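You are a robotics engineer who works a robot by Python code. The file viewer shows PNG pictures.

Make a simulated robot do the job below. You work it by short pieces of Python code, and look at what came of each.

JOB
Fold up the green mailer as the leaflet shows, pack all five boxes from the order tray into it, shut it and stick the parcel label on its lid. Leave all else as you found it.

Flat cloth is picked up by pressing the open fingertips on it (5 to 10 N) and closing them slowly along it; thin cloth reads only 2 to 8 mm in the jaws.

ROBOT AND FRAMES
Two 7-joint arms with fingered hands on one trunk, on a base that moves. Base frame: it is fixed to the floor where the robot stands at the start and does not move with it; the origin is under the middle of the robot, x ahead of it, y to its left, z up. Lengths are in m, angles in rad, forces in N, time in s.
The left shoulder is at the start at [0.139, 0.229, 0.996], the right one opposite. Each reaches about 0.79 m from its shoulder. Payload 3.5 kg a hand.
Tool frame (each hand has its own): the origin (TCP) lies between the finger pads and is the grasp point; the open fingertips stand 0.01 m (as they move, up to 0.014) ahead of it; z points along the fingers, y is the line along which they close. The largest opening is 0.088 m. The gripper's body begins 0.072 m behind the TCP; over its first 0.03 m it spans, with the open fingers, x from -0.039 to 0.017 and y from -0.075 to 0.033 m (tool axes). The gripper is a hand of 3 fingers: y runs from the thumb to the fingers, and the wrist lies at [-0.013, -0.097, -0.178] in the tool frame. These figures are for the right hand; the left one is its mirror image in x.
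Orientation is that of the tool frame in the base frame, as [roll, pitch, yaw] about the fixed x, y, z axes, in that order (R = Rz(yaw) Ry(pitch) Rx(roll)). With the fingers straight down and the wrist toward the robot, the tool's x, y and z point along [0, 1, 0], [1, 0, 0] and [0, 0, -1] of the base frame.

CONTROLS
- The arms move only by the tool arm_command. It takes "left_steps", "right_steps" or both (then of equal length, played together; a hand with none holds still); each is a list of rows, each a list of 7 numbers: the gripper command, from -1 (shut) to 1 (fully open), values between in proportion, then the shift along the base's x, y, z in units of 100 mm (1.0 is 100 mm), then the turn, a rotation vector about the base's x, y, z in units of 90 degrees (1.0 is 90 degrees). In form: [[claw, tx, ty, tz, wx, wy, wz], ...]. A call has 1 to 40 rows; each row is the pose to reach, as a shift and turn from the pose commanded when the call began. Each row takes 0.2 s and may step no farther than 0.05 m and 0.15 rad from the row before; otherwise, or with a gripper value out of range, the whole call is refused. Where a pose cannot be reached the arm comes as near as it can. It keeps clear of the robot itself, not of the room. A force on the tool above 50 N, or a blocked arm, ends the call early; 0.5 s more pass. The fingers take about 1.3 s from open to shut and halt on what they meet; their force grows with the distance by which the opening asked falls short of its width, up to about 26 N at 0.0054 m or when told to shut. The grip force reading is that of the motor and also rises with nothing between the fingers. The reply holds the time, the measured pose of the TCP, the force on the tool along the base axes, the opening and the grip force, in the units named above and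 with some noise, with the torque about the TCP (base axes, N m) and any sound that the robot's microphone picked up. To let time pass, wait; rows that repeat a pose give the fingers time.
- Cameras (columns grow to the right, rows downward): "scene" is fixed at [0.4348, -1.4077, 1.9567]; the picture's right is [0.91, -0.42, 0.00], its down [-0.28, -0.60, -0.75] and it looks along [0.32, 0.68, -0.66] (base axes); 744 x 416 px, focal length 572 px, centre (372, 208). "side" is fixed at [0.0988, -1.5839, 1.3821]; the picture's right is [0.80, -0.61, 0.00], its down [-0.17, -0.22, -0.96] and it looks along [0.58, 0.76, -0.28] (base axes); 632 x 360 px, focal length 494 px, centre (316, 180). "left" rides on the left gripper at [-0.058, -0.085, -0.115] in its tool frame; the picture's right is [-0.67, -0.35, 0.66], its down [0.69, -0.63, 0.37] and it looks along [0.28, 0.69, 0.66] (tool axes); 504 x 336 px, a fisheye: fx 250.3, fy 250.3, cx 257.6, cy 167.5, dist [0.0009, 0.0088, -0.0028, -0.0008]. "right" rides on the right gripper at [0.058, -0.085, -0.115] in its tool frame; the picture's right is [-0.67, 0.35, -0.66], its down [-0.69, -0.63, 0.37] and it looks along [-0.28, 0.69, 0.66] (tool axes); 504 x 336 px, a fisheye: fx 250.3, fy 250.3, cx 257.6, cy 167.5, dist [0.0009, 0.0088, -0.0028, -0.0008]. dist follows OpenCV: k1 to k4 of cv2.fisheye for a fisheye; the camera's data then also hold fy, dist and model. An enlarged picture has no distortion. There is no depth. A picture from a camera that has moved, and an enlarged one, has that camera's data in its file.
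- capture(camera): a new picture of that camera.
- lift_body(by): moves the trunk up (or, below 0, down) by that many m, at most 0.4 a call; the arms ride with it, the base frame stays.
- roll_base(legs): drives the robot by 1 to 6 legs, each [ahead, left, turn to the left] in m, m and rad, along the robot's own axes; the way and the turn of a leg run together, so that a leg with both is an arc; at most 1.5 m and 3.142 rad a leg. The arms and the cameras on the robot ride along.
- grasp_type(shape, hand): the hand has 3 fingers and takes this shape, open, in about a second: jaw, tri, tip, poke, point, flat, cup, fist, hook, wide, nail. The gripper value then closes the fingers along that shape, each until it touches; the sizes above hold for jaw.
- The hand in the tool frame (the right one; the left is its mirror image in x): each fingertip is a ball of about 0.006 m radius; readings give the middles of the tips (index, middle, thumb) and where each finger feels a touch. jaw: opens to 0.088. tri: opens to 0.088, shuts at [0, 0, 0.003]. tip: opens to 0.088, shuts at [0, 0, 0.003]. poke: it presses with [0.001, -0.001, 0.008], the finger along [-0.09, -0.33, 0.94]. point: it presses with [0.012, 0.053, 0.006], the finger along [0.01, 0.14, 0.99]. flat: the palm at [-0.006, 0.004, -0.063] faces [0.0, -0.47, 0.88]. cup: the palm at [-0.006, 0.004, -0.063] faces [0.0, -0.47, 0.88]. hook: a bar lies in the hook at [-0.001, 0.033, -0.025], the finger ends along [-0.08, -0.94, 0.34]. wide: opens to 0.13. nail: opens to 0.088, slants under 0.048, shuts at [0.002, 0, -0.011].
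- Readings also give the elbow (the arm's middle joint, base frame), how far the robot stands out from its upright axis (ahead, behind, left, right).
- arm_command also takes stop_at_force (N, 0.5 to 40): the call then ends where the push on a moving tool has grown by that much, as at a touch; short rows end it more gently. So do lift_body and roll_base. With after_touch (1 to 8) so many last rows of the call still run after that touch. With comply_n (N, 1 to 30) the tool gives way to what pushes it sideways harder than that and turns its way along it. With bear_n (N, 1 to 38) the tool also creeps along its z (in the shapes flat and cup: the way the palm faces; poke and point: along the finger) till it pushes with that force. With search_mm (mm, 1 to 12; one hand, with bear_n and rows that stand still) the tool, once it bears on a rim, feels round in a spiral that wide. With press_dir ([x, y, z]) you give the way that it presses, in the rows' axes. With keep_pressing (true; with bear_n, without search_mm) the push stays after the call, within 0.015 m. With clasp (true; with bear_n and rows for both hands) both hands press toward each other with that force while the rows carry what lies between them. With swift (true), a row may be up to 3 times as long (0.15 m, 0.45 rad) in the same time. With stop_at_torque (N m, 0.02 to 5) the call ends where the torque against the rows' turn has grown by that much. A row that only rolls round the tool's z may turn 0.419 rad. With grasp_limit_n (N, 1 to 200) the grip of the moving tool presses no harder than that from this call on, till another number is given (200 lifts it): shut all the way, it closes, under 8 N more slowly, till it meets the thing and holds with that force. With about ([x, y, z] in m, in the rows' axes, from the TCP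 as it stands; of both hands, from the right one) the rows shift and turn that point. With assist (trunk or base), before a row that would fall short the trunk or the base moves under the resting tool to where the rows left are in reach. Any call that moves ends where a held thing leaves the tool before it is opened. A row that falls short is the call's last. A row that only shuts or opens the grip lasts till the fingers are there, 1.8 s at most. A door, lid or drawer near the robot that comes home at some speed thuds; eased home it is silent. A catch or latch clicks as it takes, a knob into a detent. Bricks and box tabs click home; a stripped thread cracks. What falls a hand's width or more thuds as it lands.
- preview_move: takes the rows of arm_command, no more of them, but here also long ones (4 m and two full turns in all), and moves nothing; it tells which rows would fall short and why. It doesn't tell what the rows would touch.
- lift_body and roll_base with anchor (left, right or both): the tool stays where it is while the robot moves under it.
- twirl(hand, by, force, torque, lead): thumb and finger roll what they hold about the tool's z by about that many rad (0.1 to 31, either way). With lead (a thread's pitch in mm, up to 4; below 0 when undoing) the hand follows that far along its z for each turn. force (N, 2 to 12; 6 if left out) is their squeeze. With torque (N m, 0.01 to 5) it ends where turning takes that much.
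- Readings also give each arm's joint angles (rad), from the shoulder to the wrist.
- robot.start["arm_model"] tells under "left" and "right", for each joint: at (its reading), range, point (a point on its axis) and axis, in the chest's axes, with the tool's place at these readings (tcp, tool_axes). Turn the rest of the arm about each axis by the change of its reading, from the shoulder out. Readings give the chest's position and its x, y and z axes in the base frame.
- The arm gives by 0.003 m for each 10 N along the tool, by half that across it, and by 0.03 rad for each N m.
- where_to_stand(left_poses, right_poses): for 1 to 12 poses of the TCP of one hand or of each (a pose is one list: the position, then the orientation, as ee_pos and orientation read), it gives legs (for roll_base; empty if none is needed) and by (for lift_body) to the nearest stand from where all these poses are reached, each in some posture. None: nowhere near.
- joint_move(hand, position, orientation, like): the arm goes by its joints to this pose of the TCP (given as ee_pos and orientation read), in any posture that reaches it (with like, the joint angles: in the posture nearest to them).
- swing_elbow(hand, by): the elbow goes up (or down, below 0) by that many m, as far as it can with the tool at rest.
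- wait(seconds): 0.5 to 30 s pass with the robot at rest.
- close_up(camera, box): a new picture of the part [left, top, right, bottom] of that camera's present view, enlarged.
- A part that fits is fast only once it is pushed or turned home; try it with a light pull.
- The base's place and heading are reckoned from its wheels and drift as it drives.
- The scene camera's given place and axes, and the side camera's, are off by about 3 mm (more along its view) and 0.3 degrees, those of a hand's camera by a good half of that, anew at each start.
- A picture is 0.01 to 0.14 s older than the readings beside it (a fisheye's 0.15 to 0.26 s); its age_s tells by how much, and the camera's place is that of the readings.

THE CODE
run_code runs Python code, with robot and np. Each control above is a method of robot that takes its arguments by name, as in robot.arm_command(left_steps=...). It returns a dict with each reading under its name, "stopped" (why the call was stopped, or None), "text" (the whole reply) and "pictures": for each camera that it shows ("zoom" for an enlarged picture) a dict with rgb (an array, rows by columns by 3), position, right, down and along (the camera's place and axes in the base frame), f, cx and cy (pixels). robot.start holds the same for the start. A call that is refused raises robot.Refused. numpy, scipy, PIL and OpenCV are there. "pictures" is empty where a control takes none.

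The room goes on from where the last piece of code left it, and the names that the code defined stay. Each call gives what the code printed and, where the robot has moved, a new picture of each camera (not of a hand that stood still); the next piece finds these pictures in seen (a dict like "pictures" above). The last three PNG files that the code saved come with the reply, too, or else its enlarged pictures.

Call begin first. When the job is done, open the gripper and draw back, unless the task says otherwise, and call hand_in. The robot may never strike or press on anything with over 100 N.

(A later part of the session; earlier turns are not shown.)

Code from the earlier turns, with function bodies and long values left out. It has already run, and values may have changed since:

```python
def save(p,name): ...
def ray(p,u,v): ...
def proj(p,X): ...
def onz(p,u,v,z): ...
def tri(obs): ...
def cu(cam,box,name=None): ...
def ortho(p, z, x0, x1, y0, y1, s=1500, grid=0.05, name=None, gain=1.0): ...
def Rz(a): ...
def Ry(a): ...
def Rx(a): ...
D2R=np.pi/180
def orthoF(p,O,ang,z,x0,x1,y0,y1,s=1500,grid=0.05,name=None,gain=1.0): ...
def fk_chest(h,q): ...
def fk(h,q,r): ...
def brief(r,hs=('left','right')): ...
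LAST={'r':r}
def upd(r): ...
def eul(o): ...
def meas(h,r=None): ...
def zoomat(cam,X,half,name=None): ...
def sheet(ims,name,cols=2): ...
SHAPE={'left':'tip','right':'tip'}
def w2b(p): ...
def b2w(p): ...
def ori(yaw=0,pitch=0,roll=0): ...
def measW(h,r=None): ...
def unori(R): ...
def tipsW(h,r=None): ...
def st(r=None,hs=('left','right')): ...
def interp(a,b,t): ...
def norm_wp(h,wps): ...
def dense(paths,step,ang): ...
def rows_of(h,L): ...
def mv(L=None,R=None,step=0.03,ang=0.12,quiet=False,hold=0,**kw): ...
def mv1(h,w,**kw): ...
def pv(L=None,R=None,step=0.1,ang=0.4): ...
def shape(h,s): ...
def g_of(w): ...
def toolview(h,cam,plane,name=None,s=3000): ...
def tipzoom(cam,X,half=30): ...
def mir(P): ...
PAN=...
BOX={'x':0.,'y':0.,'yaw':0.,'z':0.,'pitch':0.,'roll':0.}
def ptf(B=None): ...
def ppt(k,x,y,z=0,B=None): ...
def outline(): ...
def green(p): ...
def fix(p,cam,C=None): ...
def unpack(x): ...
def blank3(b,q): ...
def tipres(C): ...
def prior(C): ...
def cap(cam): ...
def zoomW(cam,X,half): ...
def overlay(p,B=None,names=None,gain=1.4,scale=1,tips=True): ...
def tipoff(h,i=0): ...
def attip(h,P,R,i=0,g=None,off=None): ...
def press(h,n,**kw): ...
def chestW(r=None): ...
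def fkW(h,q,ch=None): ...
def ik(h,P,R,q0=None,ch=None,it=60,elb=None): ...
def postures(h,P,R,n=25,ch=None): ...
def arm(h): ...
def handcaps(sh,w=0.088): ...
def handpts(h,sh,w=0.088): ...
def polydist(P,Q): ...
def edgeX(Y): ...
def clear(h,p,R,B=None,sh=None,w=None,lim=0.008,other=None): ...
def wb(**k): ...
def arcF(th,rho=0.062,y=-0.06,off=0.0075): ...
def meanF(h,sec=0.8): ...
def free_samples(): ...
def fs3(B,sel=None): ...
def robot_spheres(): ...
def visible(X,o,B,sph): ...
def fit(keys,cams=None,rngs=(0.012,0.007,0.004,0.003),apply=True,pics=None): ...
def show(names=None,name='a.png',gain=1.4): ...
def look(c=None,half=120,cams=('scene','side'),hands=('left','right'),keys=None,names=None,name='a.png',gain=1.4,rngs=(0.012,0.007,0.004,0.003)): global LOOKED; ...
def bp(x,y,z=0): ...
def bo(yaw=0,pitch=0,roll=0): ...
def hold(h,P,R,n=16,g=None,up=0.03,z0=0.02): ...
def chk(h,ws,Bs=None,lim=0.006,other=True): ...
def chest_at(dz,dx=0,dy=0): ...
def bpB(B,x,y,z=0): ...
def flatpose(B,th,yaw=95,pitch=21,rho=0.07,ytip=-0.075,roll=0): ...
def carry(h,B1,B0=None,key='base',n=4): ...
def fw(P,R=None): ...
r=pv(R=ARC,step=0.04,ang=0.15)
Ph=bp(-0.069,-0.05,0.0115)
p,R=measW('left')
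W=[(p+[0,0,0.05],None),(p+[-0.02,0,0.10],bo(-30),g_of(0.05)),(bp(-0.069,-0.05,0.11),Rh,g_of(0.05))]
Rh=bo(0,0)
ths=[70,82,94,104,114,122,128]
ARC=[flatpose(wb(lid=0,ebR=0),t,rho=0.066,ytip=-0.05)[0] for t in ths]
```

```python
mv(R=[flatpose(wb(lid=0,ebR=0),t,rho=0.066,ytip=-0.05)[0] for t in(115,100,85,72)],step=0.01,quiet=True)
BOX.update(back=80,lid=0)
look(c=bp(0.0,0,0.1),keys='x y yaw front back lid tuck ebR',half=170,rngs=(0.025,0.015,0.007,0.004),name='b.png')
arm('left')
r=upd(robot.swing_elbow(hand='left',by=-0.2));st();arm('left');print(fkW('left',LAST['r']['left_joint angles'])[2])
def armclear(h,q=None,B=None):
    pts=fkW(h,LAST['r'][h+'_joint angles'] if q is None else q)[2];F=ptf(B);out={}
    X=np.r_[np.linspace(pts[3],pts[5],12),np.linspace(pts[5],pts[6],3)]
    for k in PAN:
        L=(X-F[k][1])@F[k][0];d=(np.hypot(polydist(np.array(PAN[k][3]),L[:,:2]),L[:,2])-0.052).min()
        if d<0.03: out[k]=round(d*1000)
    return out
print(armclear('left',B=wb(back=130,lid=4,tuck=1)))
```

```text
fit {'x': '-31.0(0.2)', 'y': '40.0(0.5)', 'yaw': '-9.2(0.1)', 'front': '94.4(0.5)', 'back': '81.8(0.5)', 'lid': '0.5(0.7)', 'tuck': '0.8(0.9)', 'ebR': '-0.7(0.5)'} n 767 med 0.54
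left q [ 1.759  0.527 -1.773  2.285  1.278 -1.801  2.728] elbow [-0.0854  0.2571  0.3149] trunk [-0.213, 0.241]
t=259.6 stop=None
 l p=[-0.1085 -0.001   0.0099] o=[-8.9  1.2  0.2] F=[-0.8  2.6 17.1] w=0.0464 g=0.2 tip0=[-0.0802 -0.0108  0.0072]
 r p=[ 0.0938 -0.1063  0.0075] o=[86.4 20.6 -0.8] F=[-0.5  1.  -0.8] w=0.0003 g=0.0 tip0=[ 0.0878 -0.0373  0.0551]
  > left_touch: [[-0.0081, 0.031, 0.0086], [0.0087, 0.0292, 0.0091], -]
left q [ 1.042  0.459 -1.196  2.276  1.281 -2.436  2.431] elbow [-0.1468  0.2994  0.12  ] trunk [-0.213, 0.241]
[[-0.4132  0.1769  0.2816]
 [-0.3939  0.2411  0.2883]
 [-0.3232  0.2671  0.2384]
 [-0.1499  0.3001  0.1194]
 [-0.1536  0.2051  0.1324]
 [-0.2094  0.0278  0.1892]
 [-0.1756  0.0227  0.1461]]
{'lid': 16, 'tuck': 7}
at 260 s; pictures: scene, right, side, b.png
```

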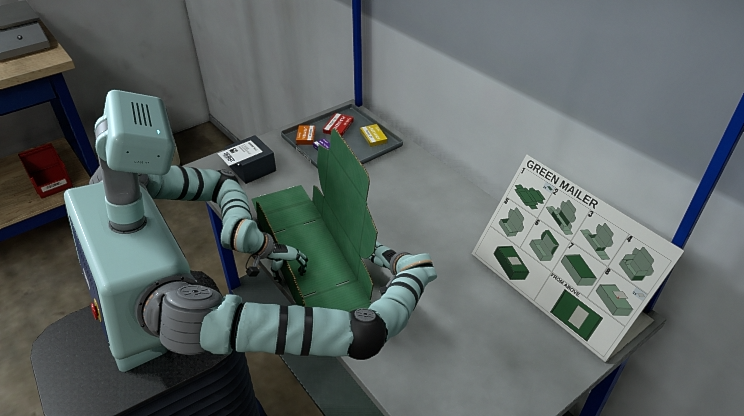

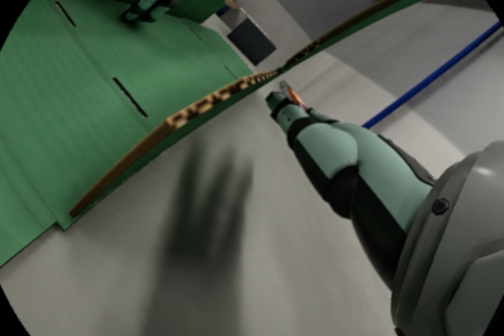

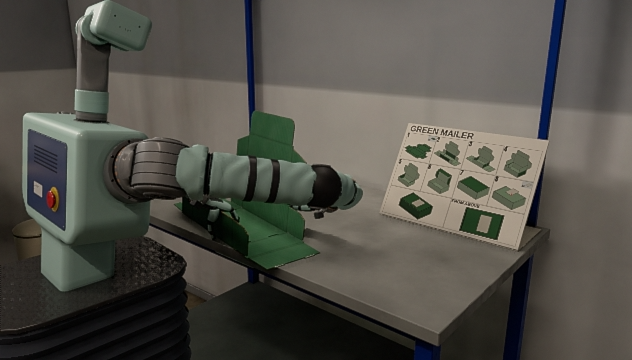

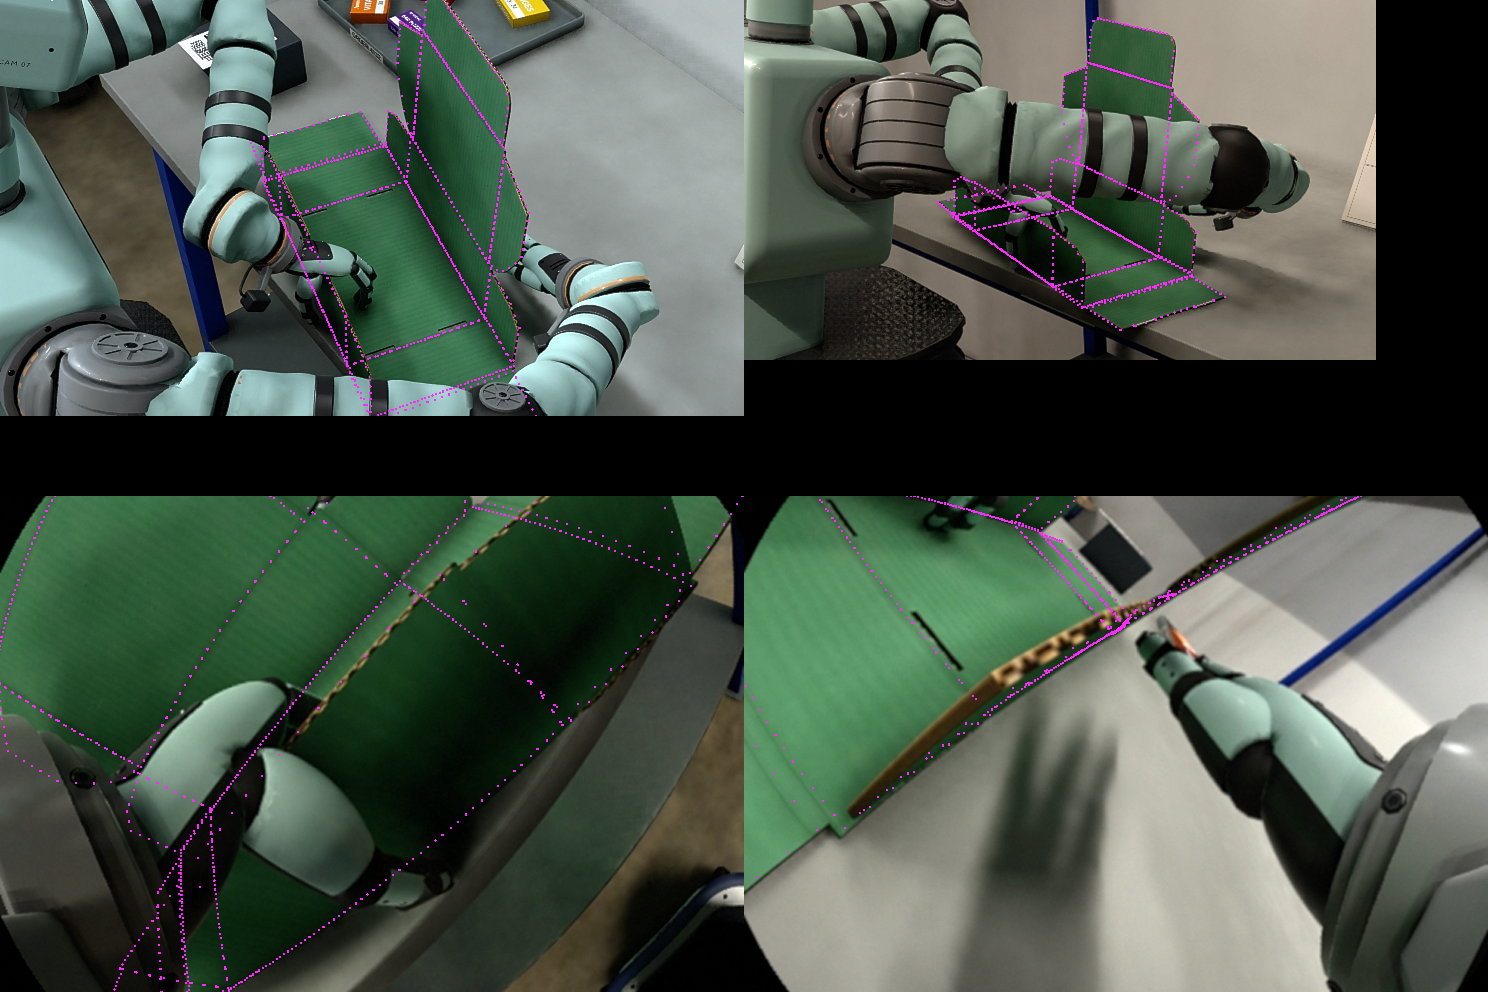

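```python
ths=[90,104,114,122,128,133]
ARC=[flatpose(wb(lid=0,ebR=0),t,rho=0.068,ytip=-0.05)[0] for t in ths]
mv(R=ARC,step=0.008,stop_at_force=8);print(meanF('right'))
BOX.update(back=128,lid=2)
look(c=bp(0.0,0,0.1),keys='x y yaw front back lid tuck ebR',half=170,rngs=(0.025,0.015,0.007,0.004),name='b.png')
mv(R=[flatpose(wb(lid=0,ebR=0),t,rho=0.066,ytip=-0.05)[0] for t in(115,100,85,72)],step=0.01,quiet=True)
BOX.update(back=90,lid=0)
look(c=bp(0.0,0,0.1),keys='x y yaw front back lid tuck ebR',half=170,rngs=(0.025,0.015,0.007,0.004))
```

```text
t=263.0 stop=None
 r p=[ 0.0275 -0.0941  0.0036] o=[85.5 21.2  0.4] F=[ 3.3 -0.4  2.1] w=0.0003 g=0.1 tip0=[ 0.023  -0.0256  0.0522]
  > left_touch: [[-0.0082, 0.0301, 0.0099], [0.008, 0.0284, 0.0108], -]
  > right_touch: [-, -, [0.0384, 0.0501, -0.0332]]
  > right joints allow a turn about the tool's z of: [2.269, -4.538]
[ 3.45 -0.07  1.72]
fit {'x': '-31.5(0.2)', 'y': '38.9(0.5)', 'yaw': '-9.6(0.1)', 'front': '96.8(0.5)', 'back': '133.5(0.3)', 'lid': '-0.2(0.6)', 'tuck': '-1.0(1.1)', 'ebR': '-0.6(0.6)'} n 658 med 0.86
fit {'x': '-30.8(0.3)', 'y': '39.6(0.5)', 'yaw': '-9.5(0.1)', 'front': '94.6(0.5)', 'back': '97.4(0.5)', 'lid': '-14.5(0.8)', 'tuck': '30.1(0.8)', 'ebR': '-1.9(0.6)'} n 666 med 0.96
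at 266 s; pictures: scene, side, b.png, a.png
```

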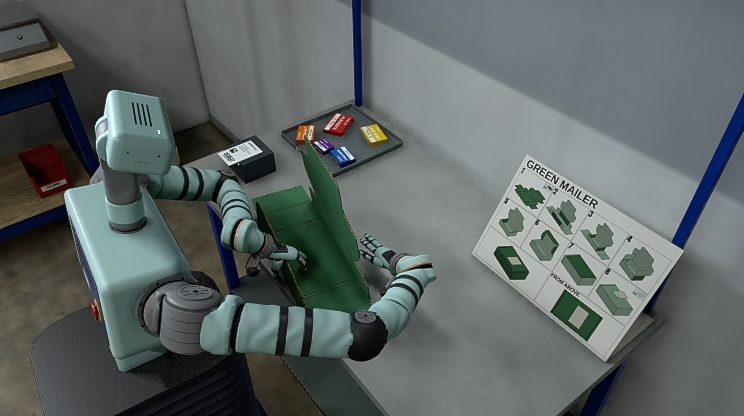

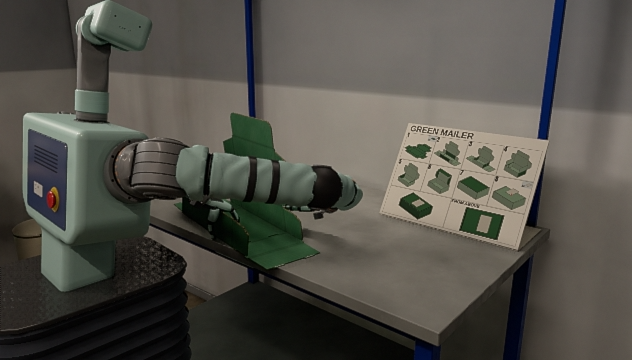

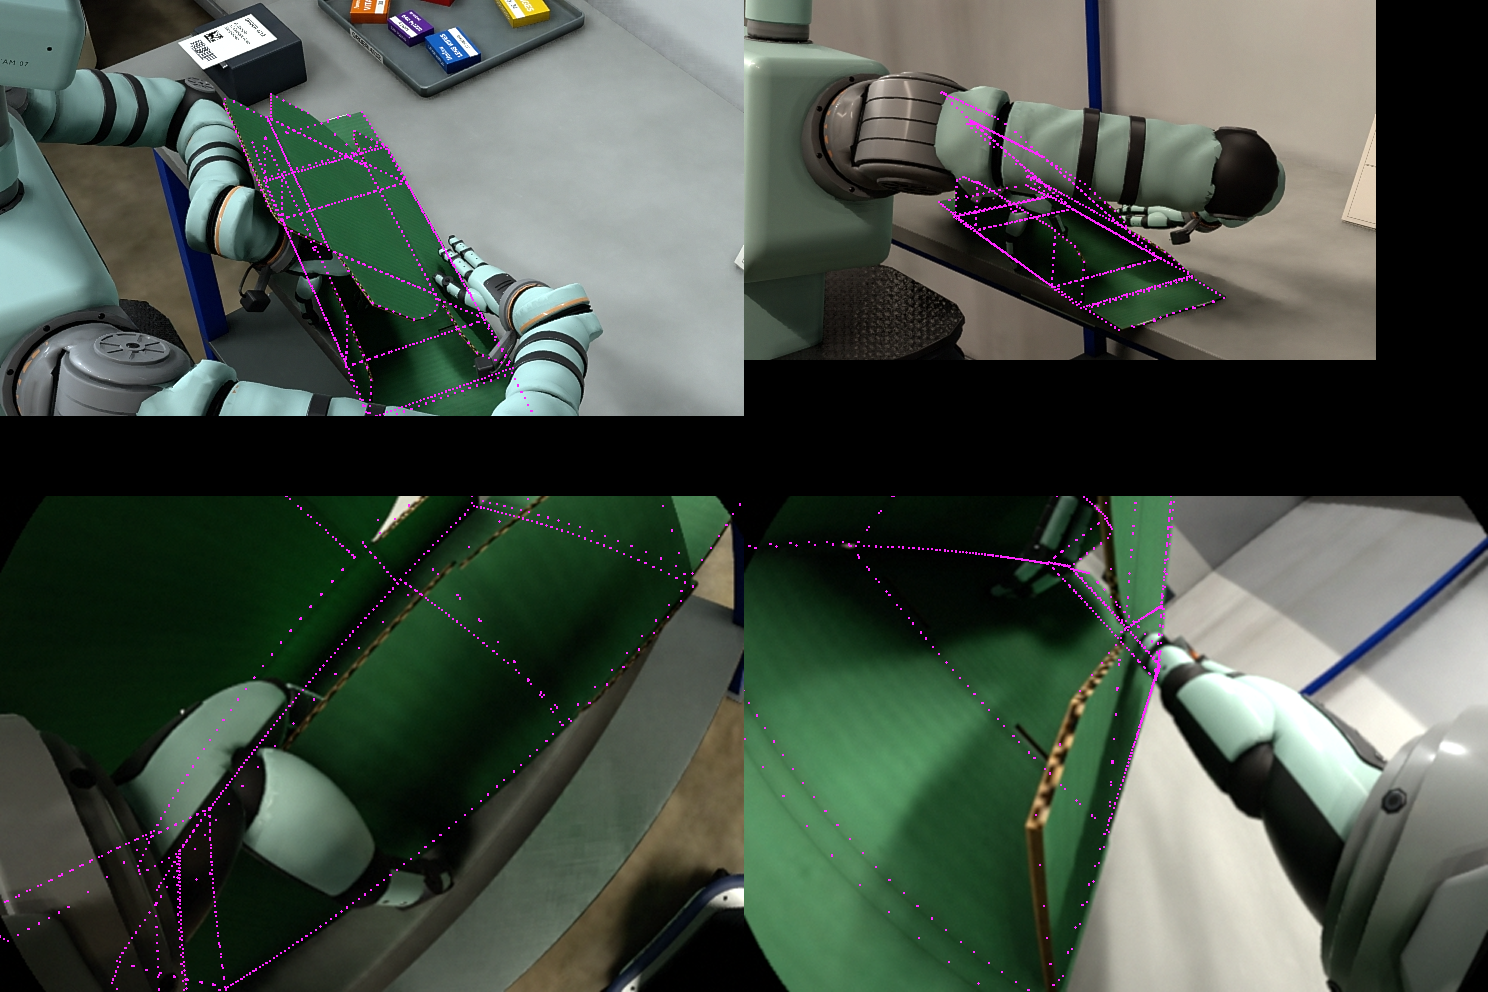

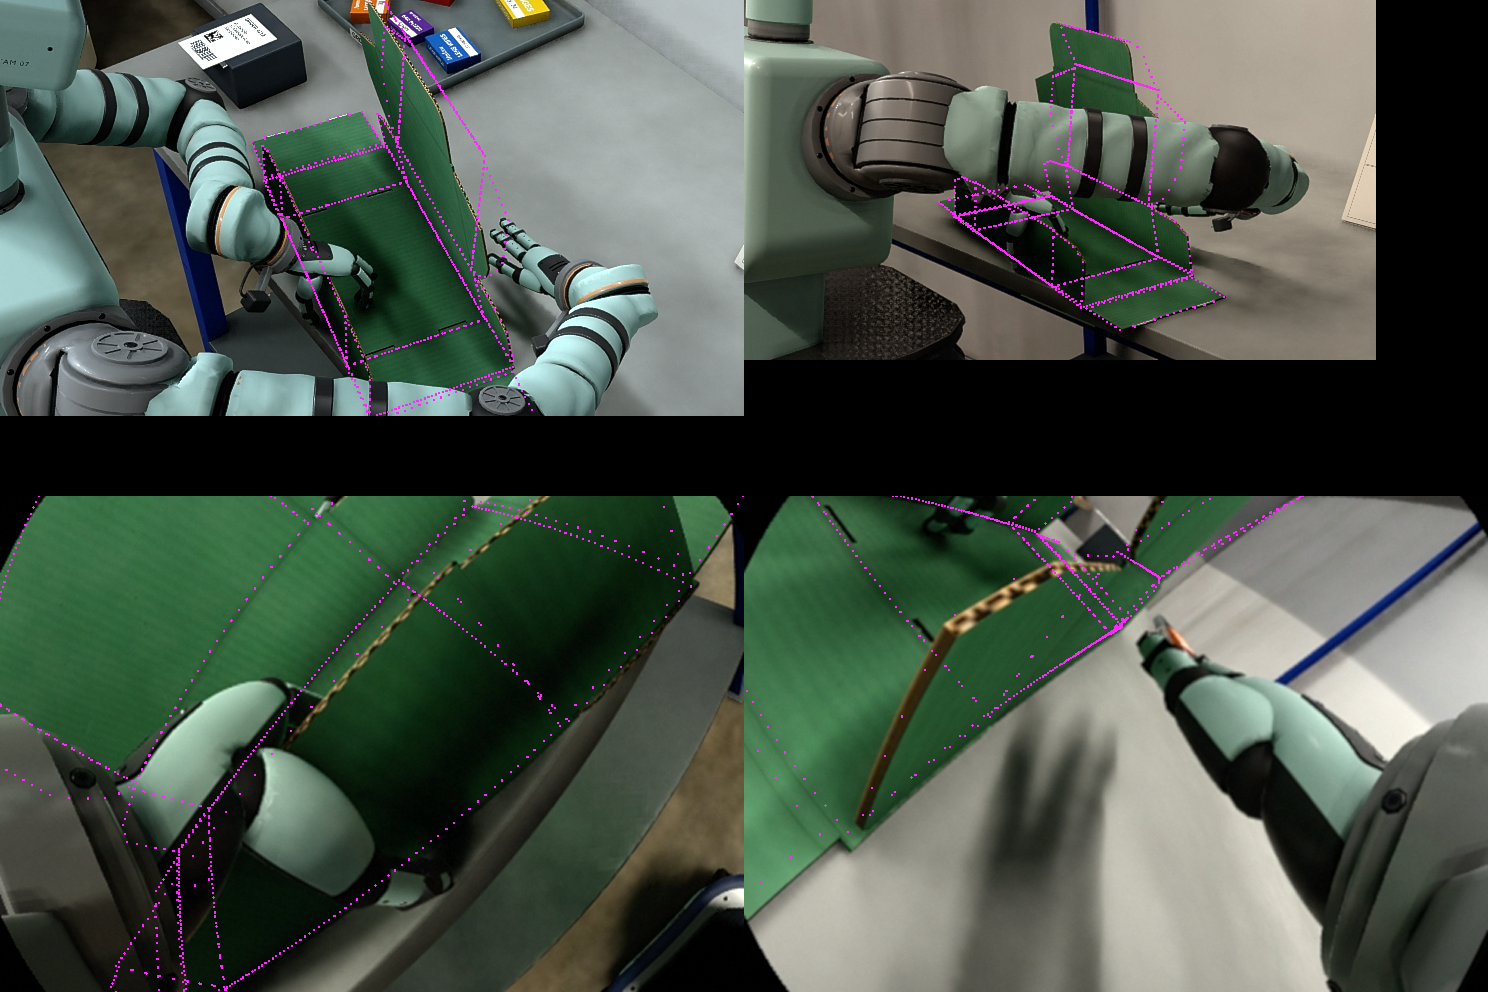

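```python
BOX.update(back=97,lid=0,tuck=0,ebR=0);fit('back lid'.split())
TIP={'point':np.array([0.012,0.053,0.0]),'poke':np.array([0.002,0,0.002])}
def tipw(h,P,R,sh=None,g=None):
    o=TIP[sh or SHAPE[h]]*[1 if h=='right' else -1,1,1];return (np.array(P,float)-R@o,R,g)
def earstate(k,a):
    w='front' if k[1]=='f' else 'back';B=wb(**{k:a})
    B[w]=min(BOX[w],90.7+0.6/max(np.sin(a*D2R),0.05)) if a>0 else BOX[w];return B
def earpose(h,k,a,yaw,pitch=30,r=0.058,z=0.04,off=0.0075):
    s=1 if k[2]=='L' else -1;sx=-1 if k[1]=='f' else 1
    return tipw(h,ppt(k,sx*(0.0837+z),s*(0.1265+r),-off,earstate(k,a)),bo(-s*yaw,pitch),'point')
def chk2(h,ws,Bs,sh,lim=0.005):
    for i,(w,B) in enumerate(zip(ws,Bs)):
        print('  wp',i,clear(h,w[0],w[1],B,sh=sh,lim=lim,other=True))
As=[0,20,45,70,90,110,130]
Wb=[earpose('right','ebR',a,100-a*0.25) for a in As];chk2('right',Wb,[earstate('ebR',a) for a in As],'point')
Wf=[earpose('right','efR',a,60+a*0.3) for a in As];chk2('right',Wf,[{**earstate('efR',a),'ebR':90,'back':91} for a in As],'point')
pv(R=[earpose('right','ebR',0,100,off=0.025)]+Wb,step=0.04,ang=0.15)
```

```text
fit {'back': '96.2(0.5)', 'lid': '0.4(0.7)'} n 670 med 0.95
  wp 0 {'index:ebR': -0.0}
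  wp 1 {'index:ebR': 0.0}
  wp 2 {'index:ebR': -0.0}
  wp 3 {'index:ebR': -0.0}
  wp 4 {'index:ebR': 0.0}
  wp 5 {'index:ebR': -0.0}
  wp 6 {'index:ebR': -0.0}
  wp 0 {'index:efR': 0.0}
  wp 1 {'index:efR': 0.0}
  wp 2 {'index:efR': -0.0}
  wp 3 {'index:efR': -0.0}
  wp 4 {'index:efR': 0.0}
  wp 5 {'index:efR': -0.0}
  wp 6 {'index:efR': -0.0, 'mid:ebR': -1.3}
10 rows: every row is in reach
right fingertips at the last pose, as now bent (base frame): [[0.766, -0.483, 0.924], [0.787, -0.481, 0.925], [0.729, -0.508, 0.923]]
at 266 s; pictures: scene, side
```

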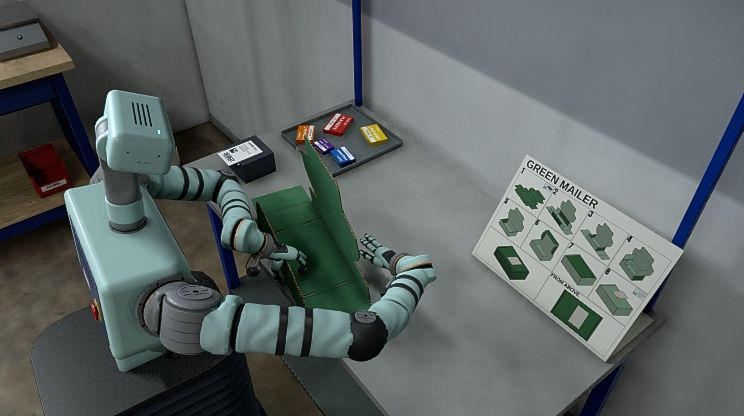

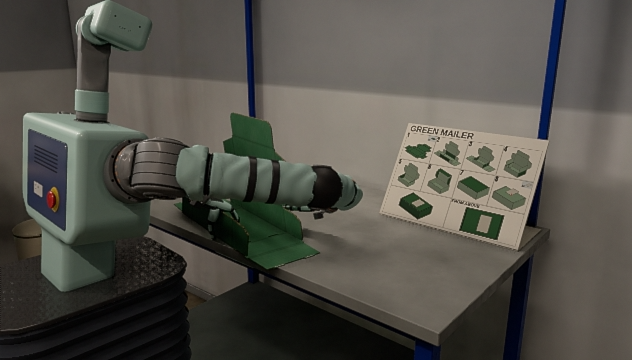

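```python
w0=earpose('right','ebR',0,100,off=0.035,r=0.075)
mv(R=[w0],step=0.02,quiet=True);shape('right','point')
As=[0,15,30,45,60,75,90,105,118,127]
mv(R=[earpose('right','ebR',0,100,off=0.015)],step=0.015,quiet=True)
mv(R=[earpose('right','ebR',a,100-a*0.25) for a in As[:7]],step=0.008,stop_at_force=6);print(meanF('right'))
mv(R=[earpose('right','ebR',a,100-a*0.25) for a in As[7:]],step=0.008,stop_at_force=6);print(meanF('right'))
BOX.update(back=91,ebR=125)
look(c=bp(0.0,-0.1,0.05),keys='x y yaw front back ebR',half=110,name='b.png')
mv(R=[earpose('right','ebR',a,75) for a in(110,90,70)]+[earpose('right','ebR',70,75,off=0.03)],step=0.012,quiet=True)
BOX.update(back=91,ebR=90)
look(c=bp(0.0,-0.1,0.05),keys='x y yaw front back ebR',half=110,rngs=(0.02,0.012,0.007,0.004))
```

```text
t=271.7 stop=stopped in row 6 (right hand): the force on the tool changed by as much as was asked; the commanded pose now lies on the row's line, as far along as the tool got
 r p=[ 0.0184 -0.2004  0.0168] o=[84.7 30.5  0.1] F=[ 2.5 -0.9 -0.5] w=0.0809 g=0.0 tip0=[ 0.0113 -0.1554  0.0437]
  > left_touch: [-, [0.0058, 0.0316, 0.0113], -]
  > right_touch: [[0.0148, 0.0561, 0.0058], -, -]
  > right joints allow a turn about the tool's z of: [3.665, -6.283]
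  > stopped in row 6 (right hand): the force on the tool changed by as much as was asked; the commanded pose now lies on the row's line, as far along as the tool got
[ 1.3  -0.6  -0.05]
t=275.1 stop=stopped in row 6 (right hand): the force on the tool changed by as much as was asked; the commanded pose now lies on the row's line, as far along as the tool got
 r p=[ 0.0002 -0.1756  0.0165] o=[75.6 30.4  0.7] F=[ 2.1 -1.7 -0.4] w=0.0001 g=0.0 tip0=[-0.001  -0.1276  0.0451]
  > left_touch: [[-0.0093, 0.0313, 0.0105], -, [0.0003, -0.0254, 0.0026]]
  > right_touch: [[0.0174, 0.0585, 0.003], -, -]
  > right joints allow a turn about the tool's z of: [2.269, -4.189]
  > stopped in row 6 (right hand): the force on the tool changed by as much as was asked; the commanded pose now lies on the row's line, as far along as the tool got
[ 1.97 -1.31  0.37]
fit {'x': '-37.8(0.3)', 'y': '39.7(0.5)', 'yaw': '-12.3(0.1)', 'front': '98.7(0.5)', 'back': '90.1(0.3)', 'ebR': '126.2(1.0)'} n 424 med 0.57
fit {'x': '-34.4(0.5)', 'y': '31.4(1.0)', 'yaw': '-16.5(0.1)', 'front': '99.3(0.8)', 'back': '96.2(0.3)', 'ebR': '95.7(1.3)'} n 301 med 1.39
at 279 s; pictures: scene, right, left, side, b.png, a.png
```

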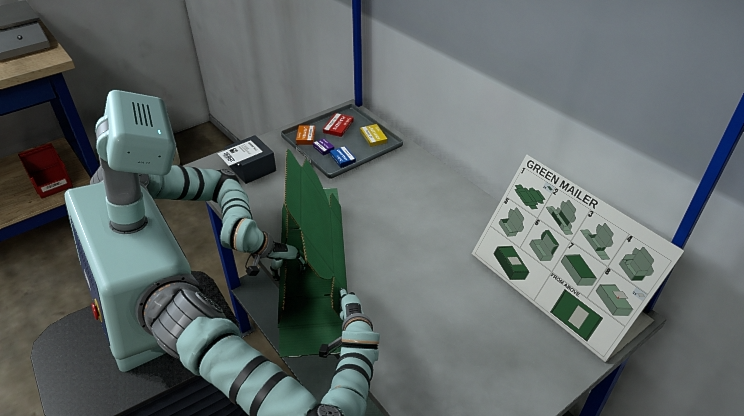

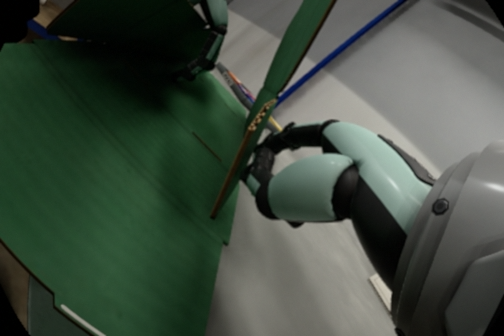

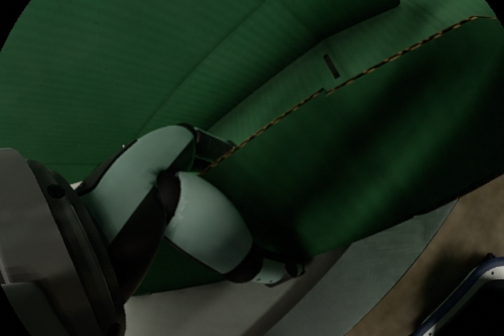

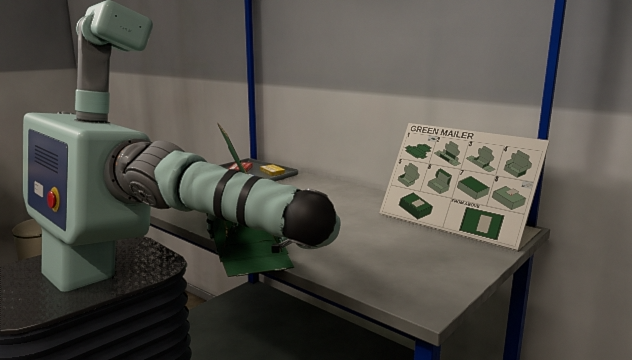

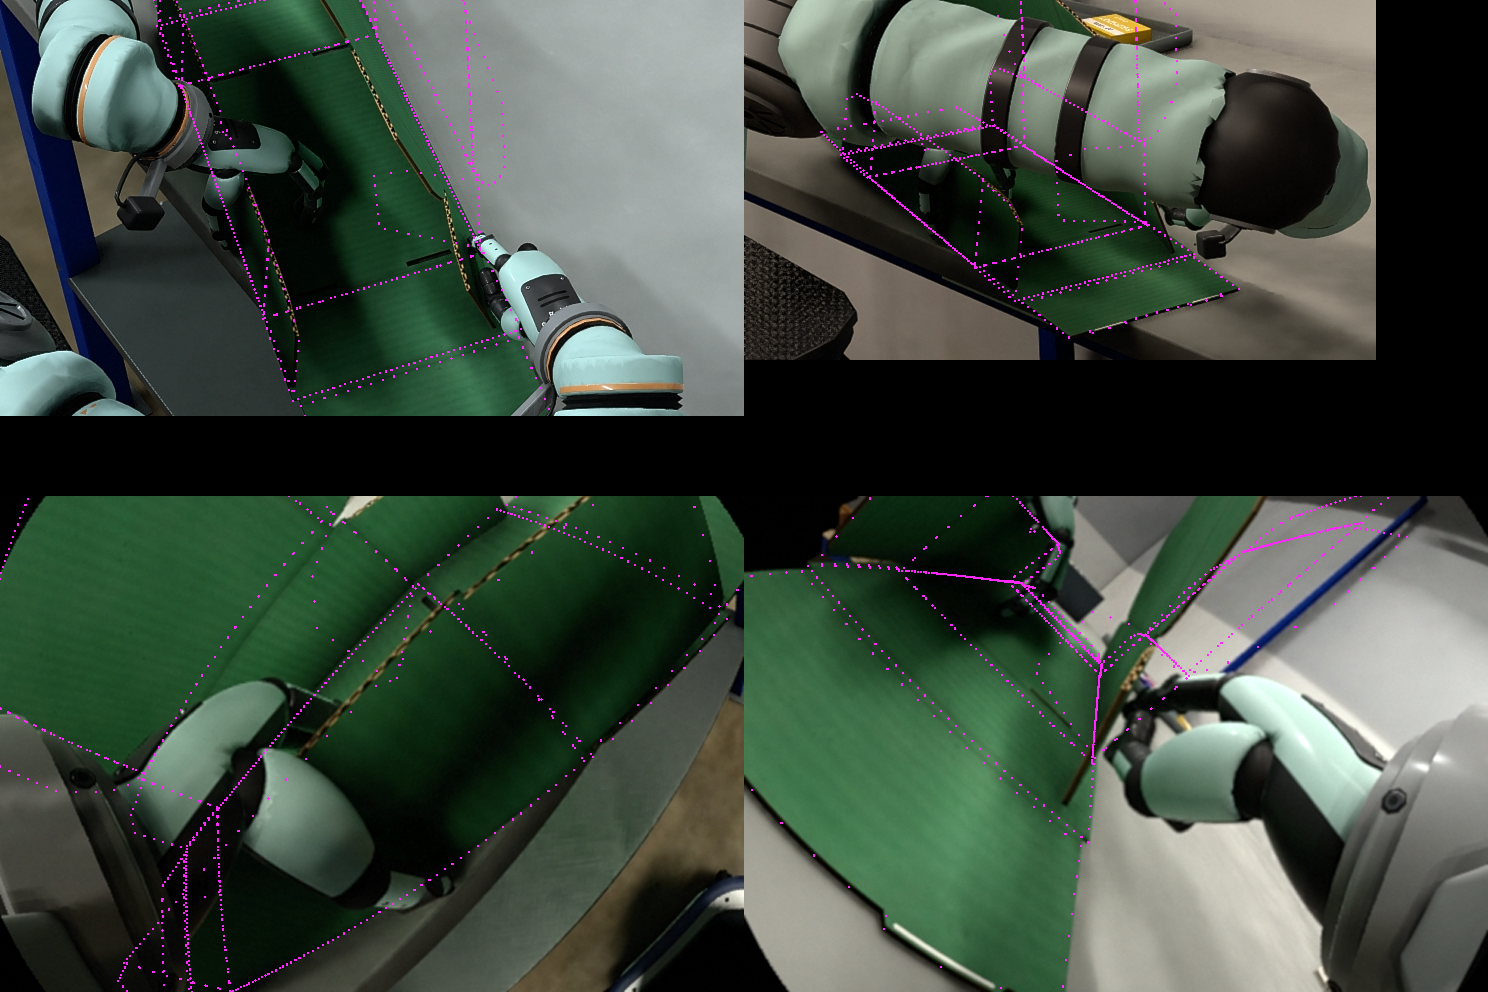

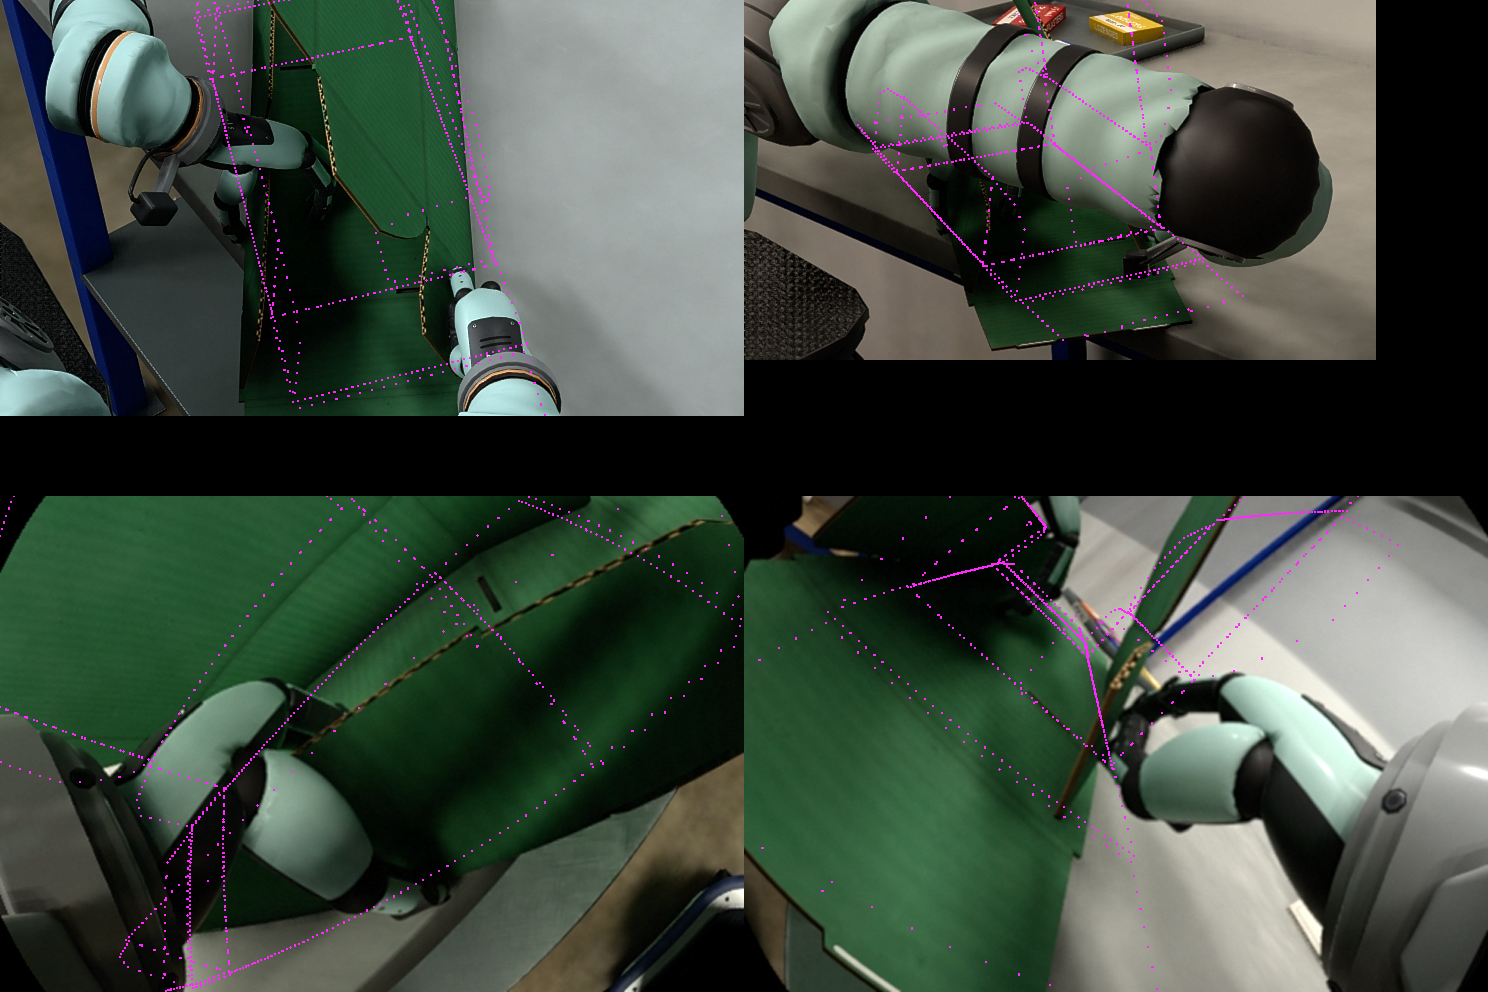

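```python
class Stop(Exception): pass
def go(h,w,**kw):
    r=mv1(h,w,**kw)
    if r['stopped'] or 'out of reach' in r['text']:
        if kw.get('quiet'): st(r,[h])
        raise Stop(r['stopped'] or 'reach')
    return r
p,R=measW('right')
go('right',[(p+[0.03,-0.015,0],None),(p+[0.06,-0.05,0.01],None)],step=0.01)
BOX.update(x=-0.04,y=0.025,yaw=-29,back=98,ebR=3,front=97)
look(c=bp(0.0,0,0.08),keys='x y yaw front back lid ebR',half=170,rngs=(0.03,0.02,0.012,0.007,0.004))
```

```text
t=281.6 stop=None
 r p=[ 0.0131 -0.2341  0.0234] o=[62.4 29.7 -0.1] F=[ 0.7 -0.6 -0.9] w=0.0807 g=0.0 tip0=[ 0.0232 -0.1892  0.0488]
  > right joints allow a turn about the tool's z of: [2.269, -4.363]
fit {'x': '-25.8(0.4)', 'y': '20.5(0.7)', 'yaw': '-27.8(0.1)', 'front': '96.2(0.3)', 'back': '101.3(0.3)', 'lid': '-0.8(0.5)', 'ebR': '3.6(0.5)'} n 719 med 0.96
at 282 s; pictures: scene, right, side, a.png
```

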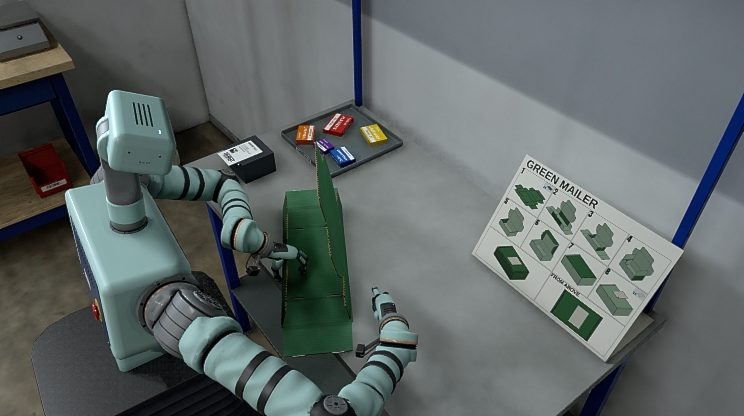

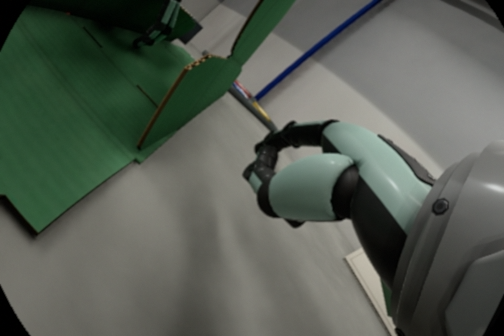

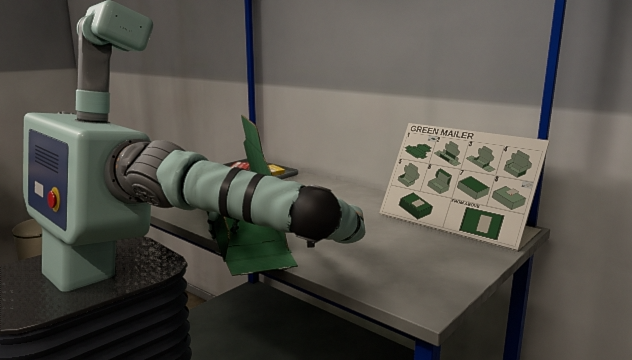

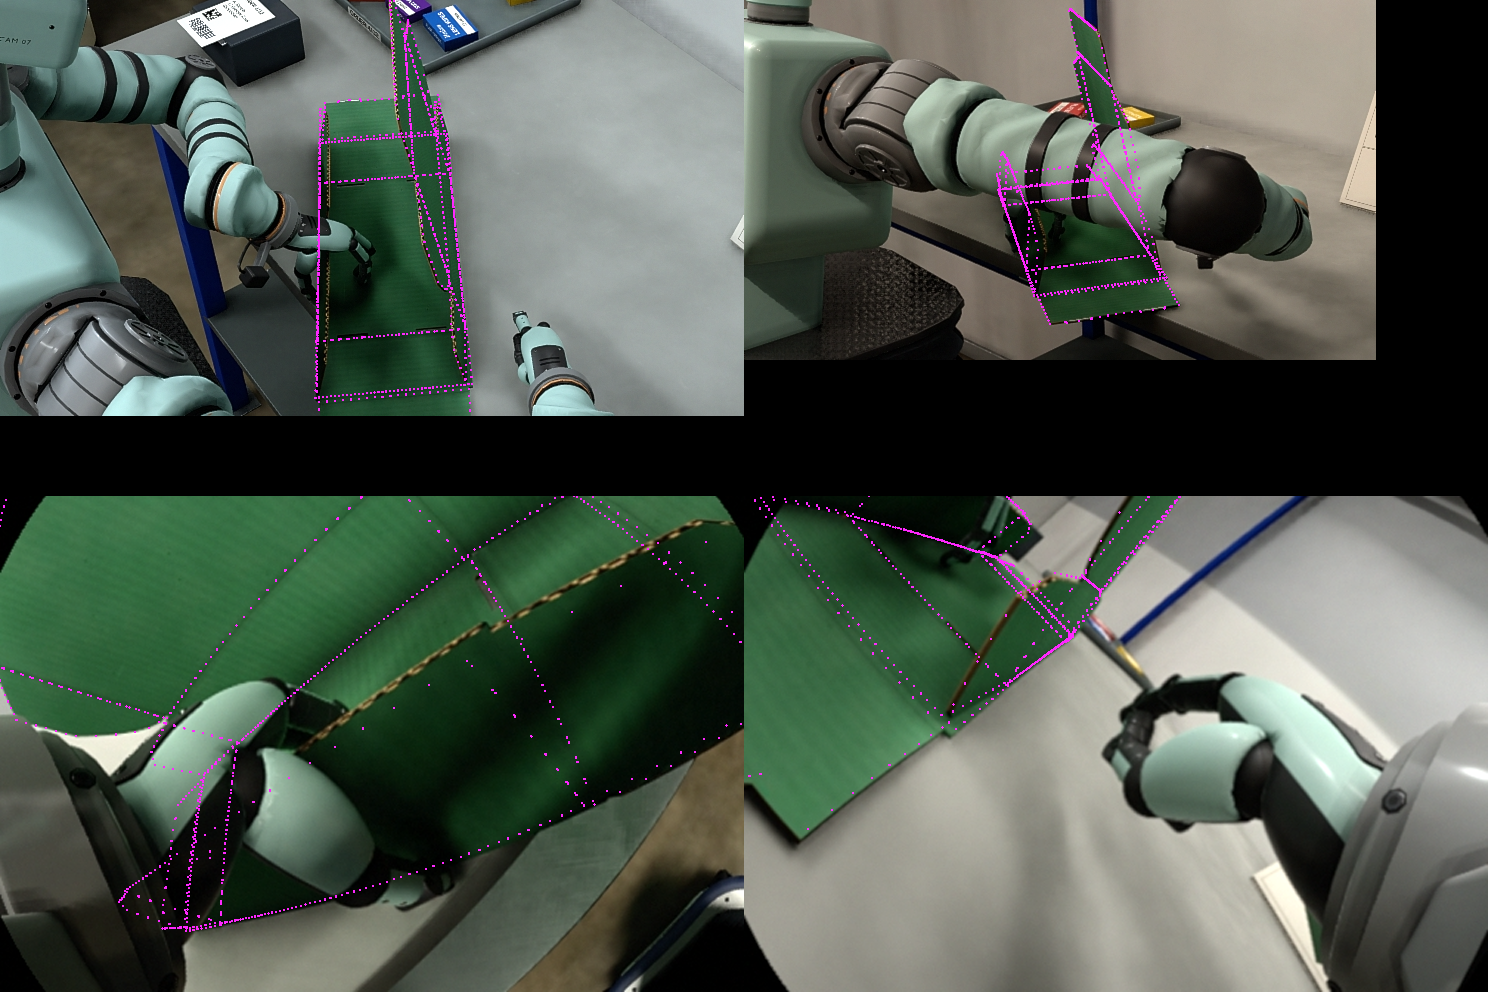

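```python
st();p,R=measW('left')
go('left',[(p+[0,0,0.10],None,g_of(0.055))],step=0.012,stop_at_force=5)
look(c=bp(0.0,0,0.08),keys='x y yaw front back lid ebR',half=170)
TJ=np.array([0,0.006,0.003])
def jw(P,R,g=None): return (np.array(P,float)-R@TJ,R,g)
W=[jw(bp(-0.02,-0.02,0.11),bo(0,14),-1),jw(bp(0.04,-0.02,0.05),bo(0,14)),jw(bp(0.046,-0.02,0.02),bo(0,14))]
for w in W+[jw(bp(0.046,-0.02,0.009),bo(0,14))]: print(clear('left',w[0],w[1],w=0,lim=0.01))
w=jw(bp(0.046,-0.02,0.009),bo(0,-2));print(clear('left',w[0],w[1],wb(back=87),w=0,lim=0.01))
pv(L=W+[w],step=0.04,ang=0.15)
```

```text
t=281.6 stop=None
 l p=[-0.1063 -0.0016  0.0143] o=[-8.9  1.7  0.2] F=[ 0.2 -1.   0.4] w=0.0467 g=0.1 tip0=[-0.078  -0.0113  0.0116]
 r p=[ 0.0131 -0.2341  0.0234] o=[62.4 29.7 -0.1] F=[ 0.7 -0.6 -0.9] w=0.0807 g=0.0 tip0=[ 0.0232 -0.1892  0.0488]
  > right joints allow a turn about the tool's z of: [2.269, -4.363]
t=286.0 stop=None
 l p=[-0.1055  0.0008  0.1126] o=[-8.9  1.7  0.2] F=[-0.1  0.1 -0.4] w=0.0551 g=0.0 tip0=[-0.0737 -0.0095  0.1115]
  > left joints allow a turn about the tool's z of: [2.967, -0.175]
fit {'x': '-26.2(0.4)', 'y': '19.1(0.8)', 'yaw': '-27.8(0.1)', 'front': '96.0(0.3)', 'back': '100.6(0.3)', 'lid': '0.2(0.5)', 'ebR': '3.1(0.5)'} n 829 med 0.52
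{}
{'mid:back': 8.4, 'mid:lid': 4.8, 'palm:lid': 8.8, 'index:lid': 9.3}
{'thumb:base': 9.1, 'mid:back': 4.5, 'mid:lid': 5.9, 'palm:lid': 8.6, 'index:lid': 9.0}
{'mid:base': 0.0, 'thumb:base': -1.9, 'index:base': 0.0, 'cam:front': 5.1, 'ring:front': 9.8, 'mid:back': 6.5, 'mid:lid': 8.7, 'mid:table': 3.0, 'thumb:table': 1.1, 'index:table': 3.0}
{'mid:base': -0.0, 'thumb:base': 1.4, 'index:base': -0.0, 'mid:back': 7.5, 'mid:lid': 8.8, 'palm:lid': 9.8, 'mid:table': 3.0, 'thumb:table': 4.4, 'index:table': 3.0}
9 rows: every row is in reach
left fingertips at the last pose, as now bent (base frame): [[0.793, -0.469, 0.859], [0.798, -0.455, 0.859], [0.731, -0.442, 0.862]]
at 286 s; pictures: scene, left, side, a.png
```

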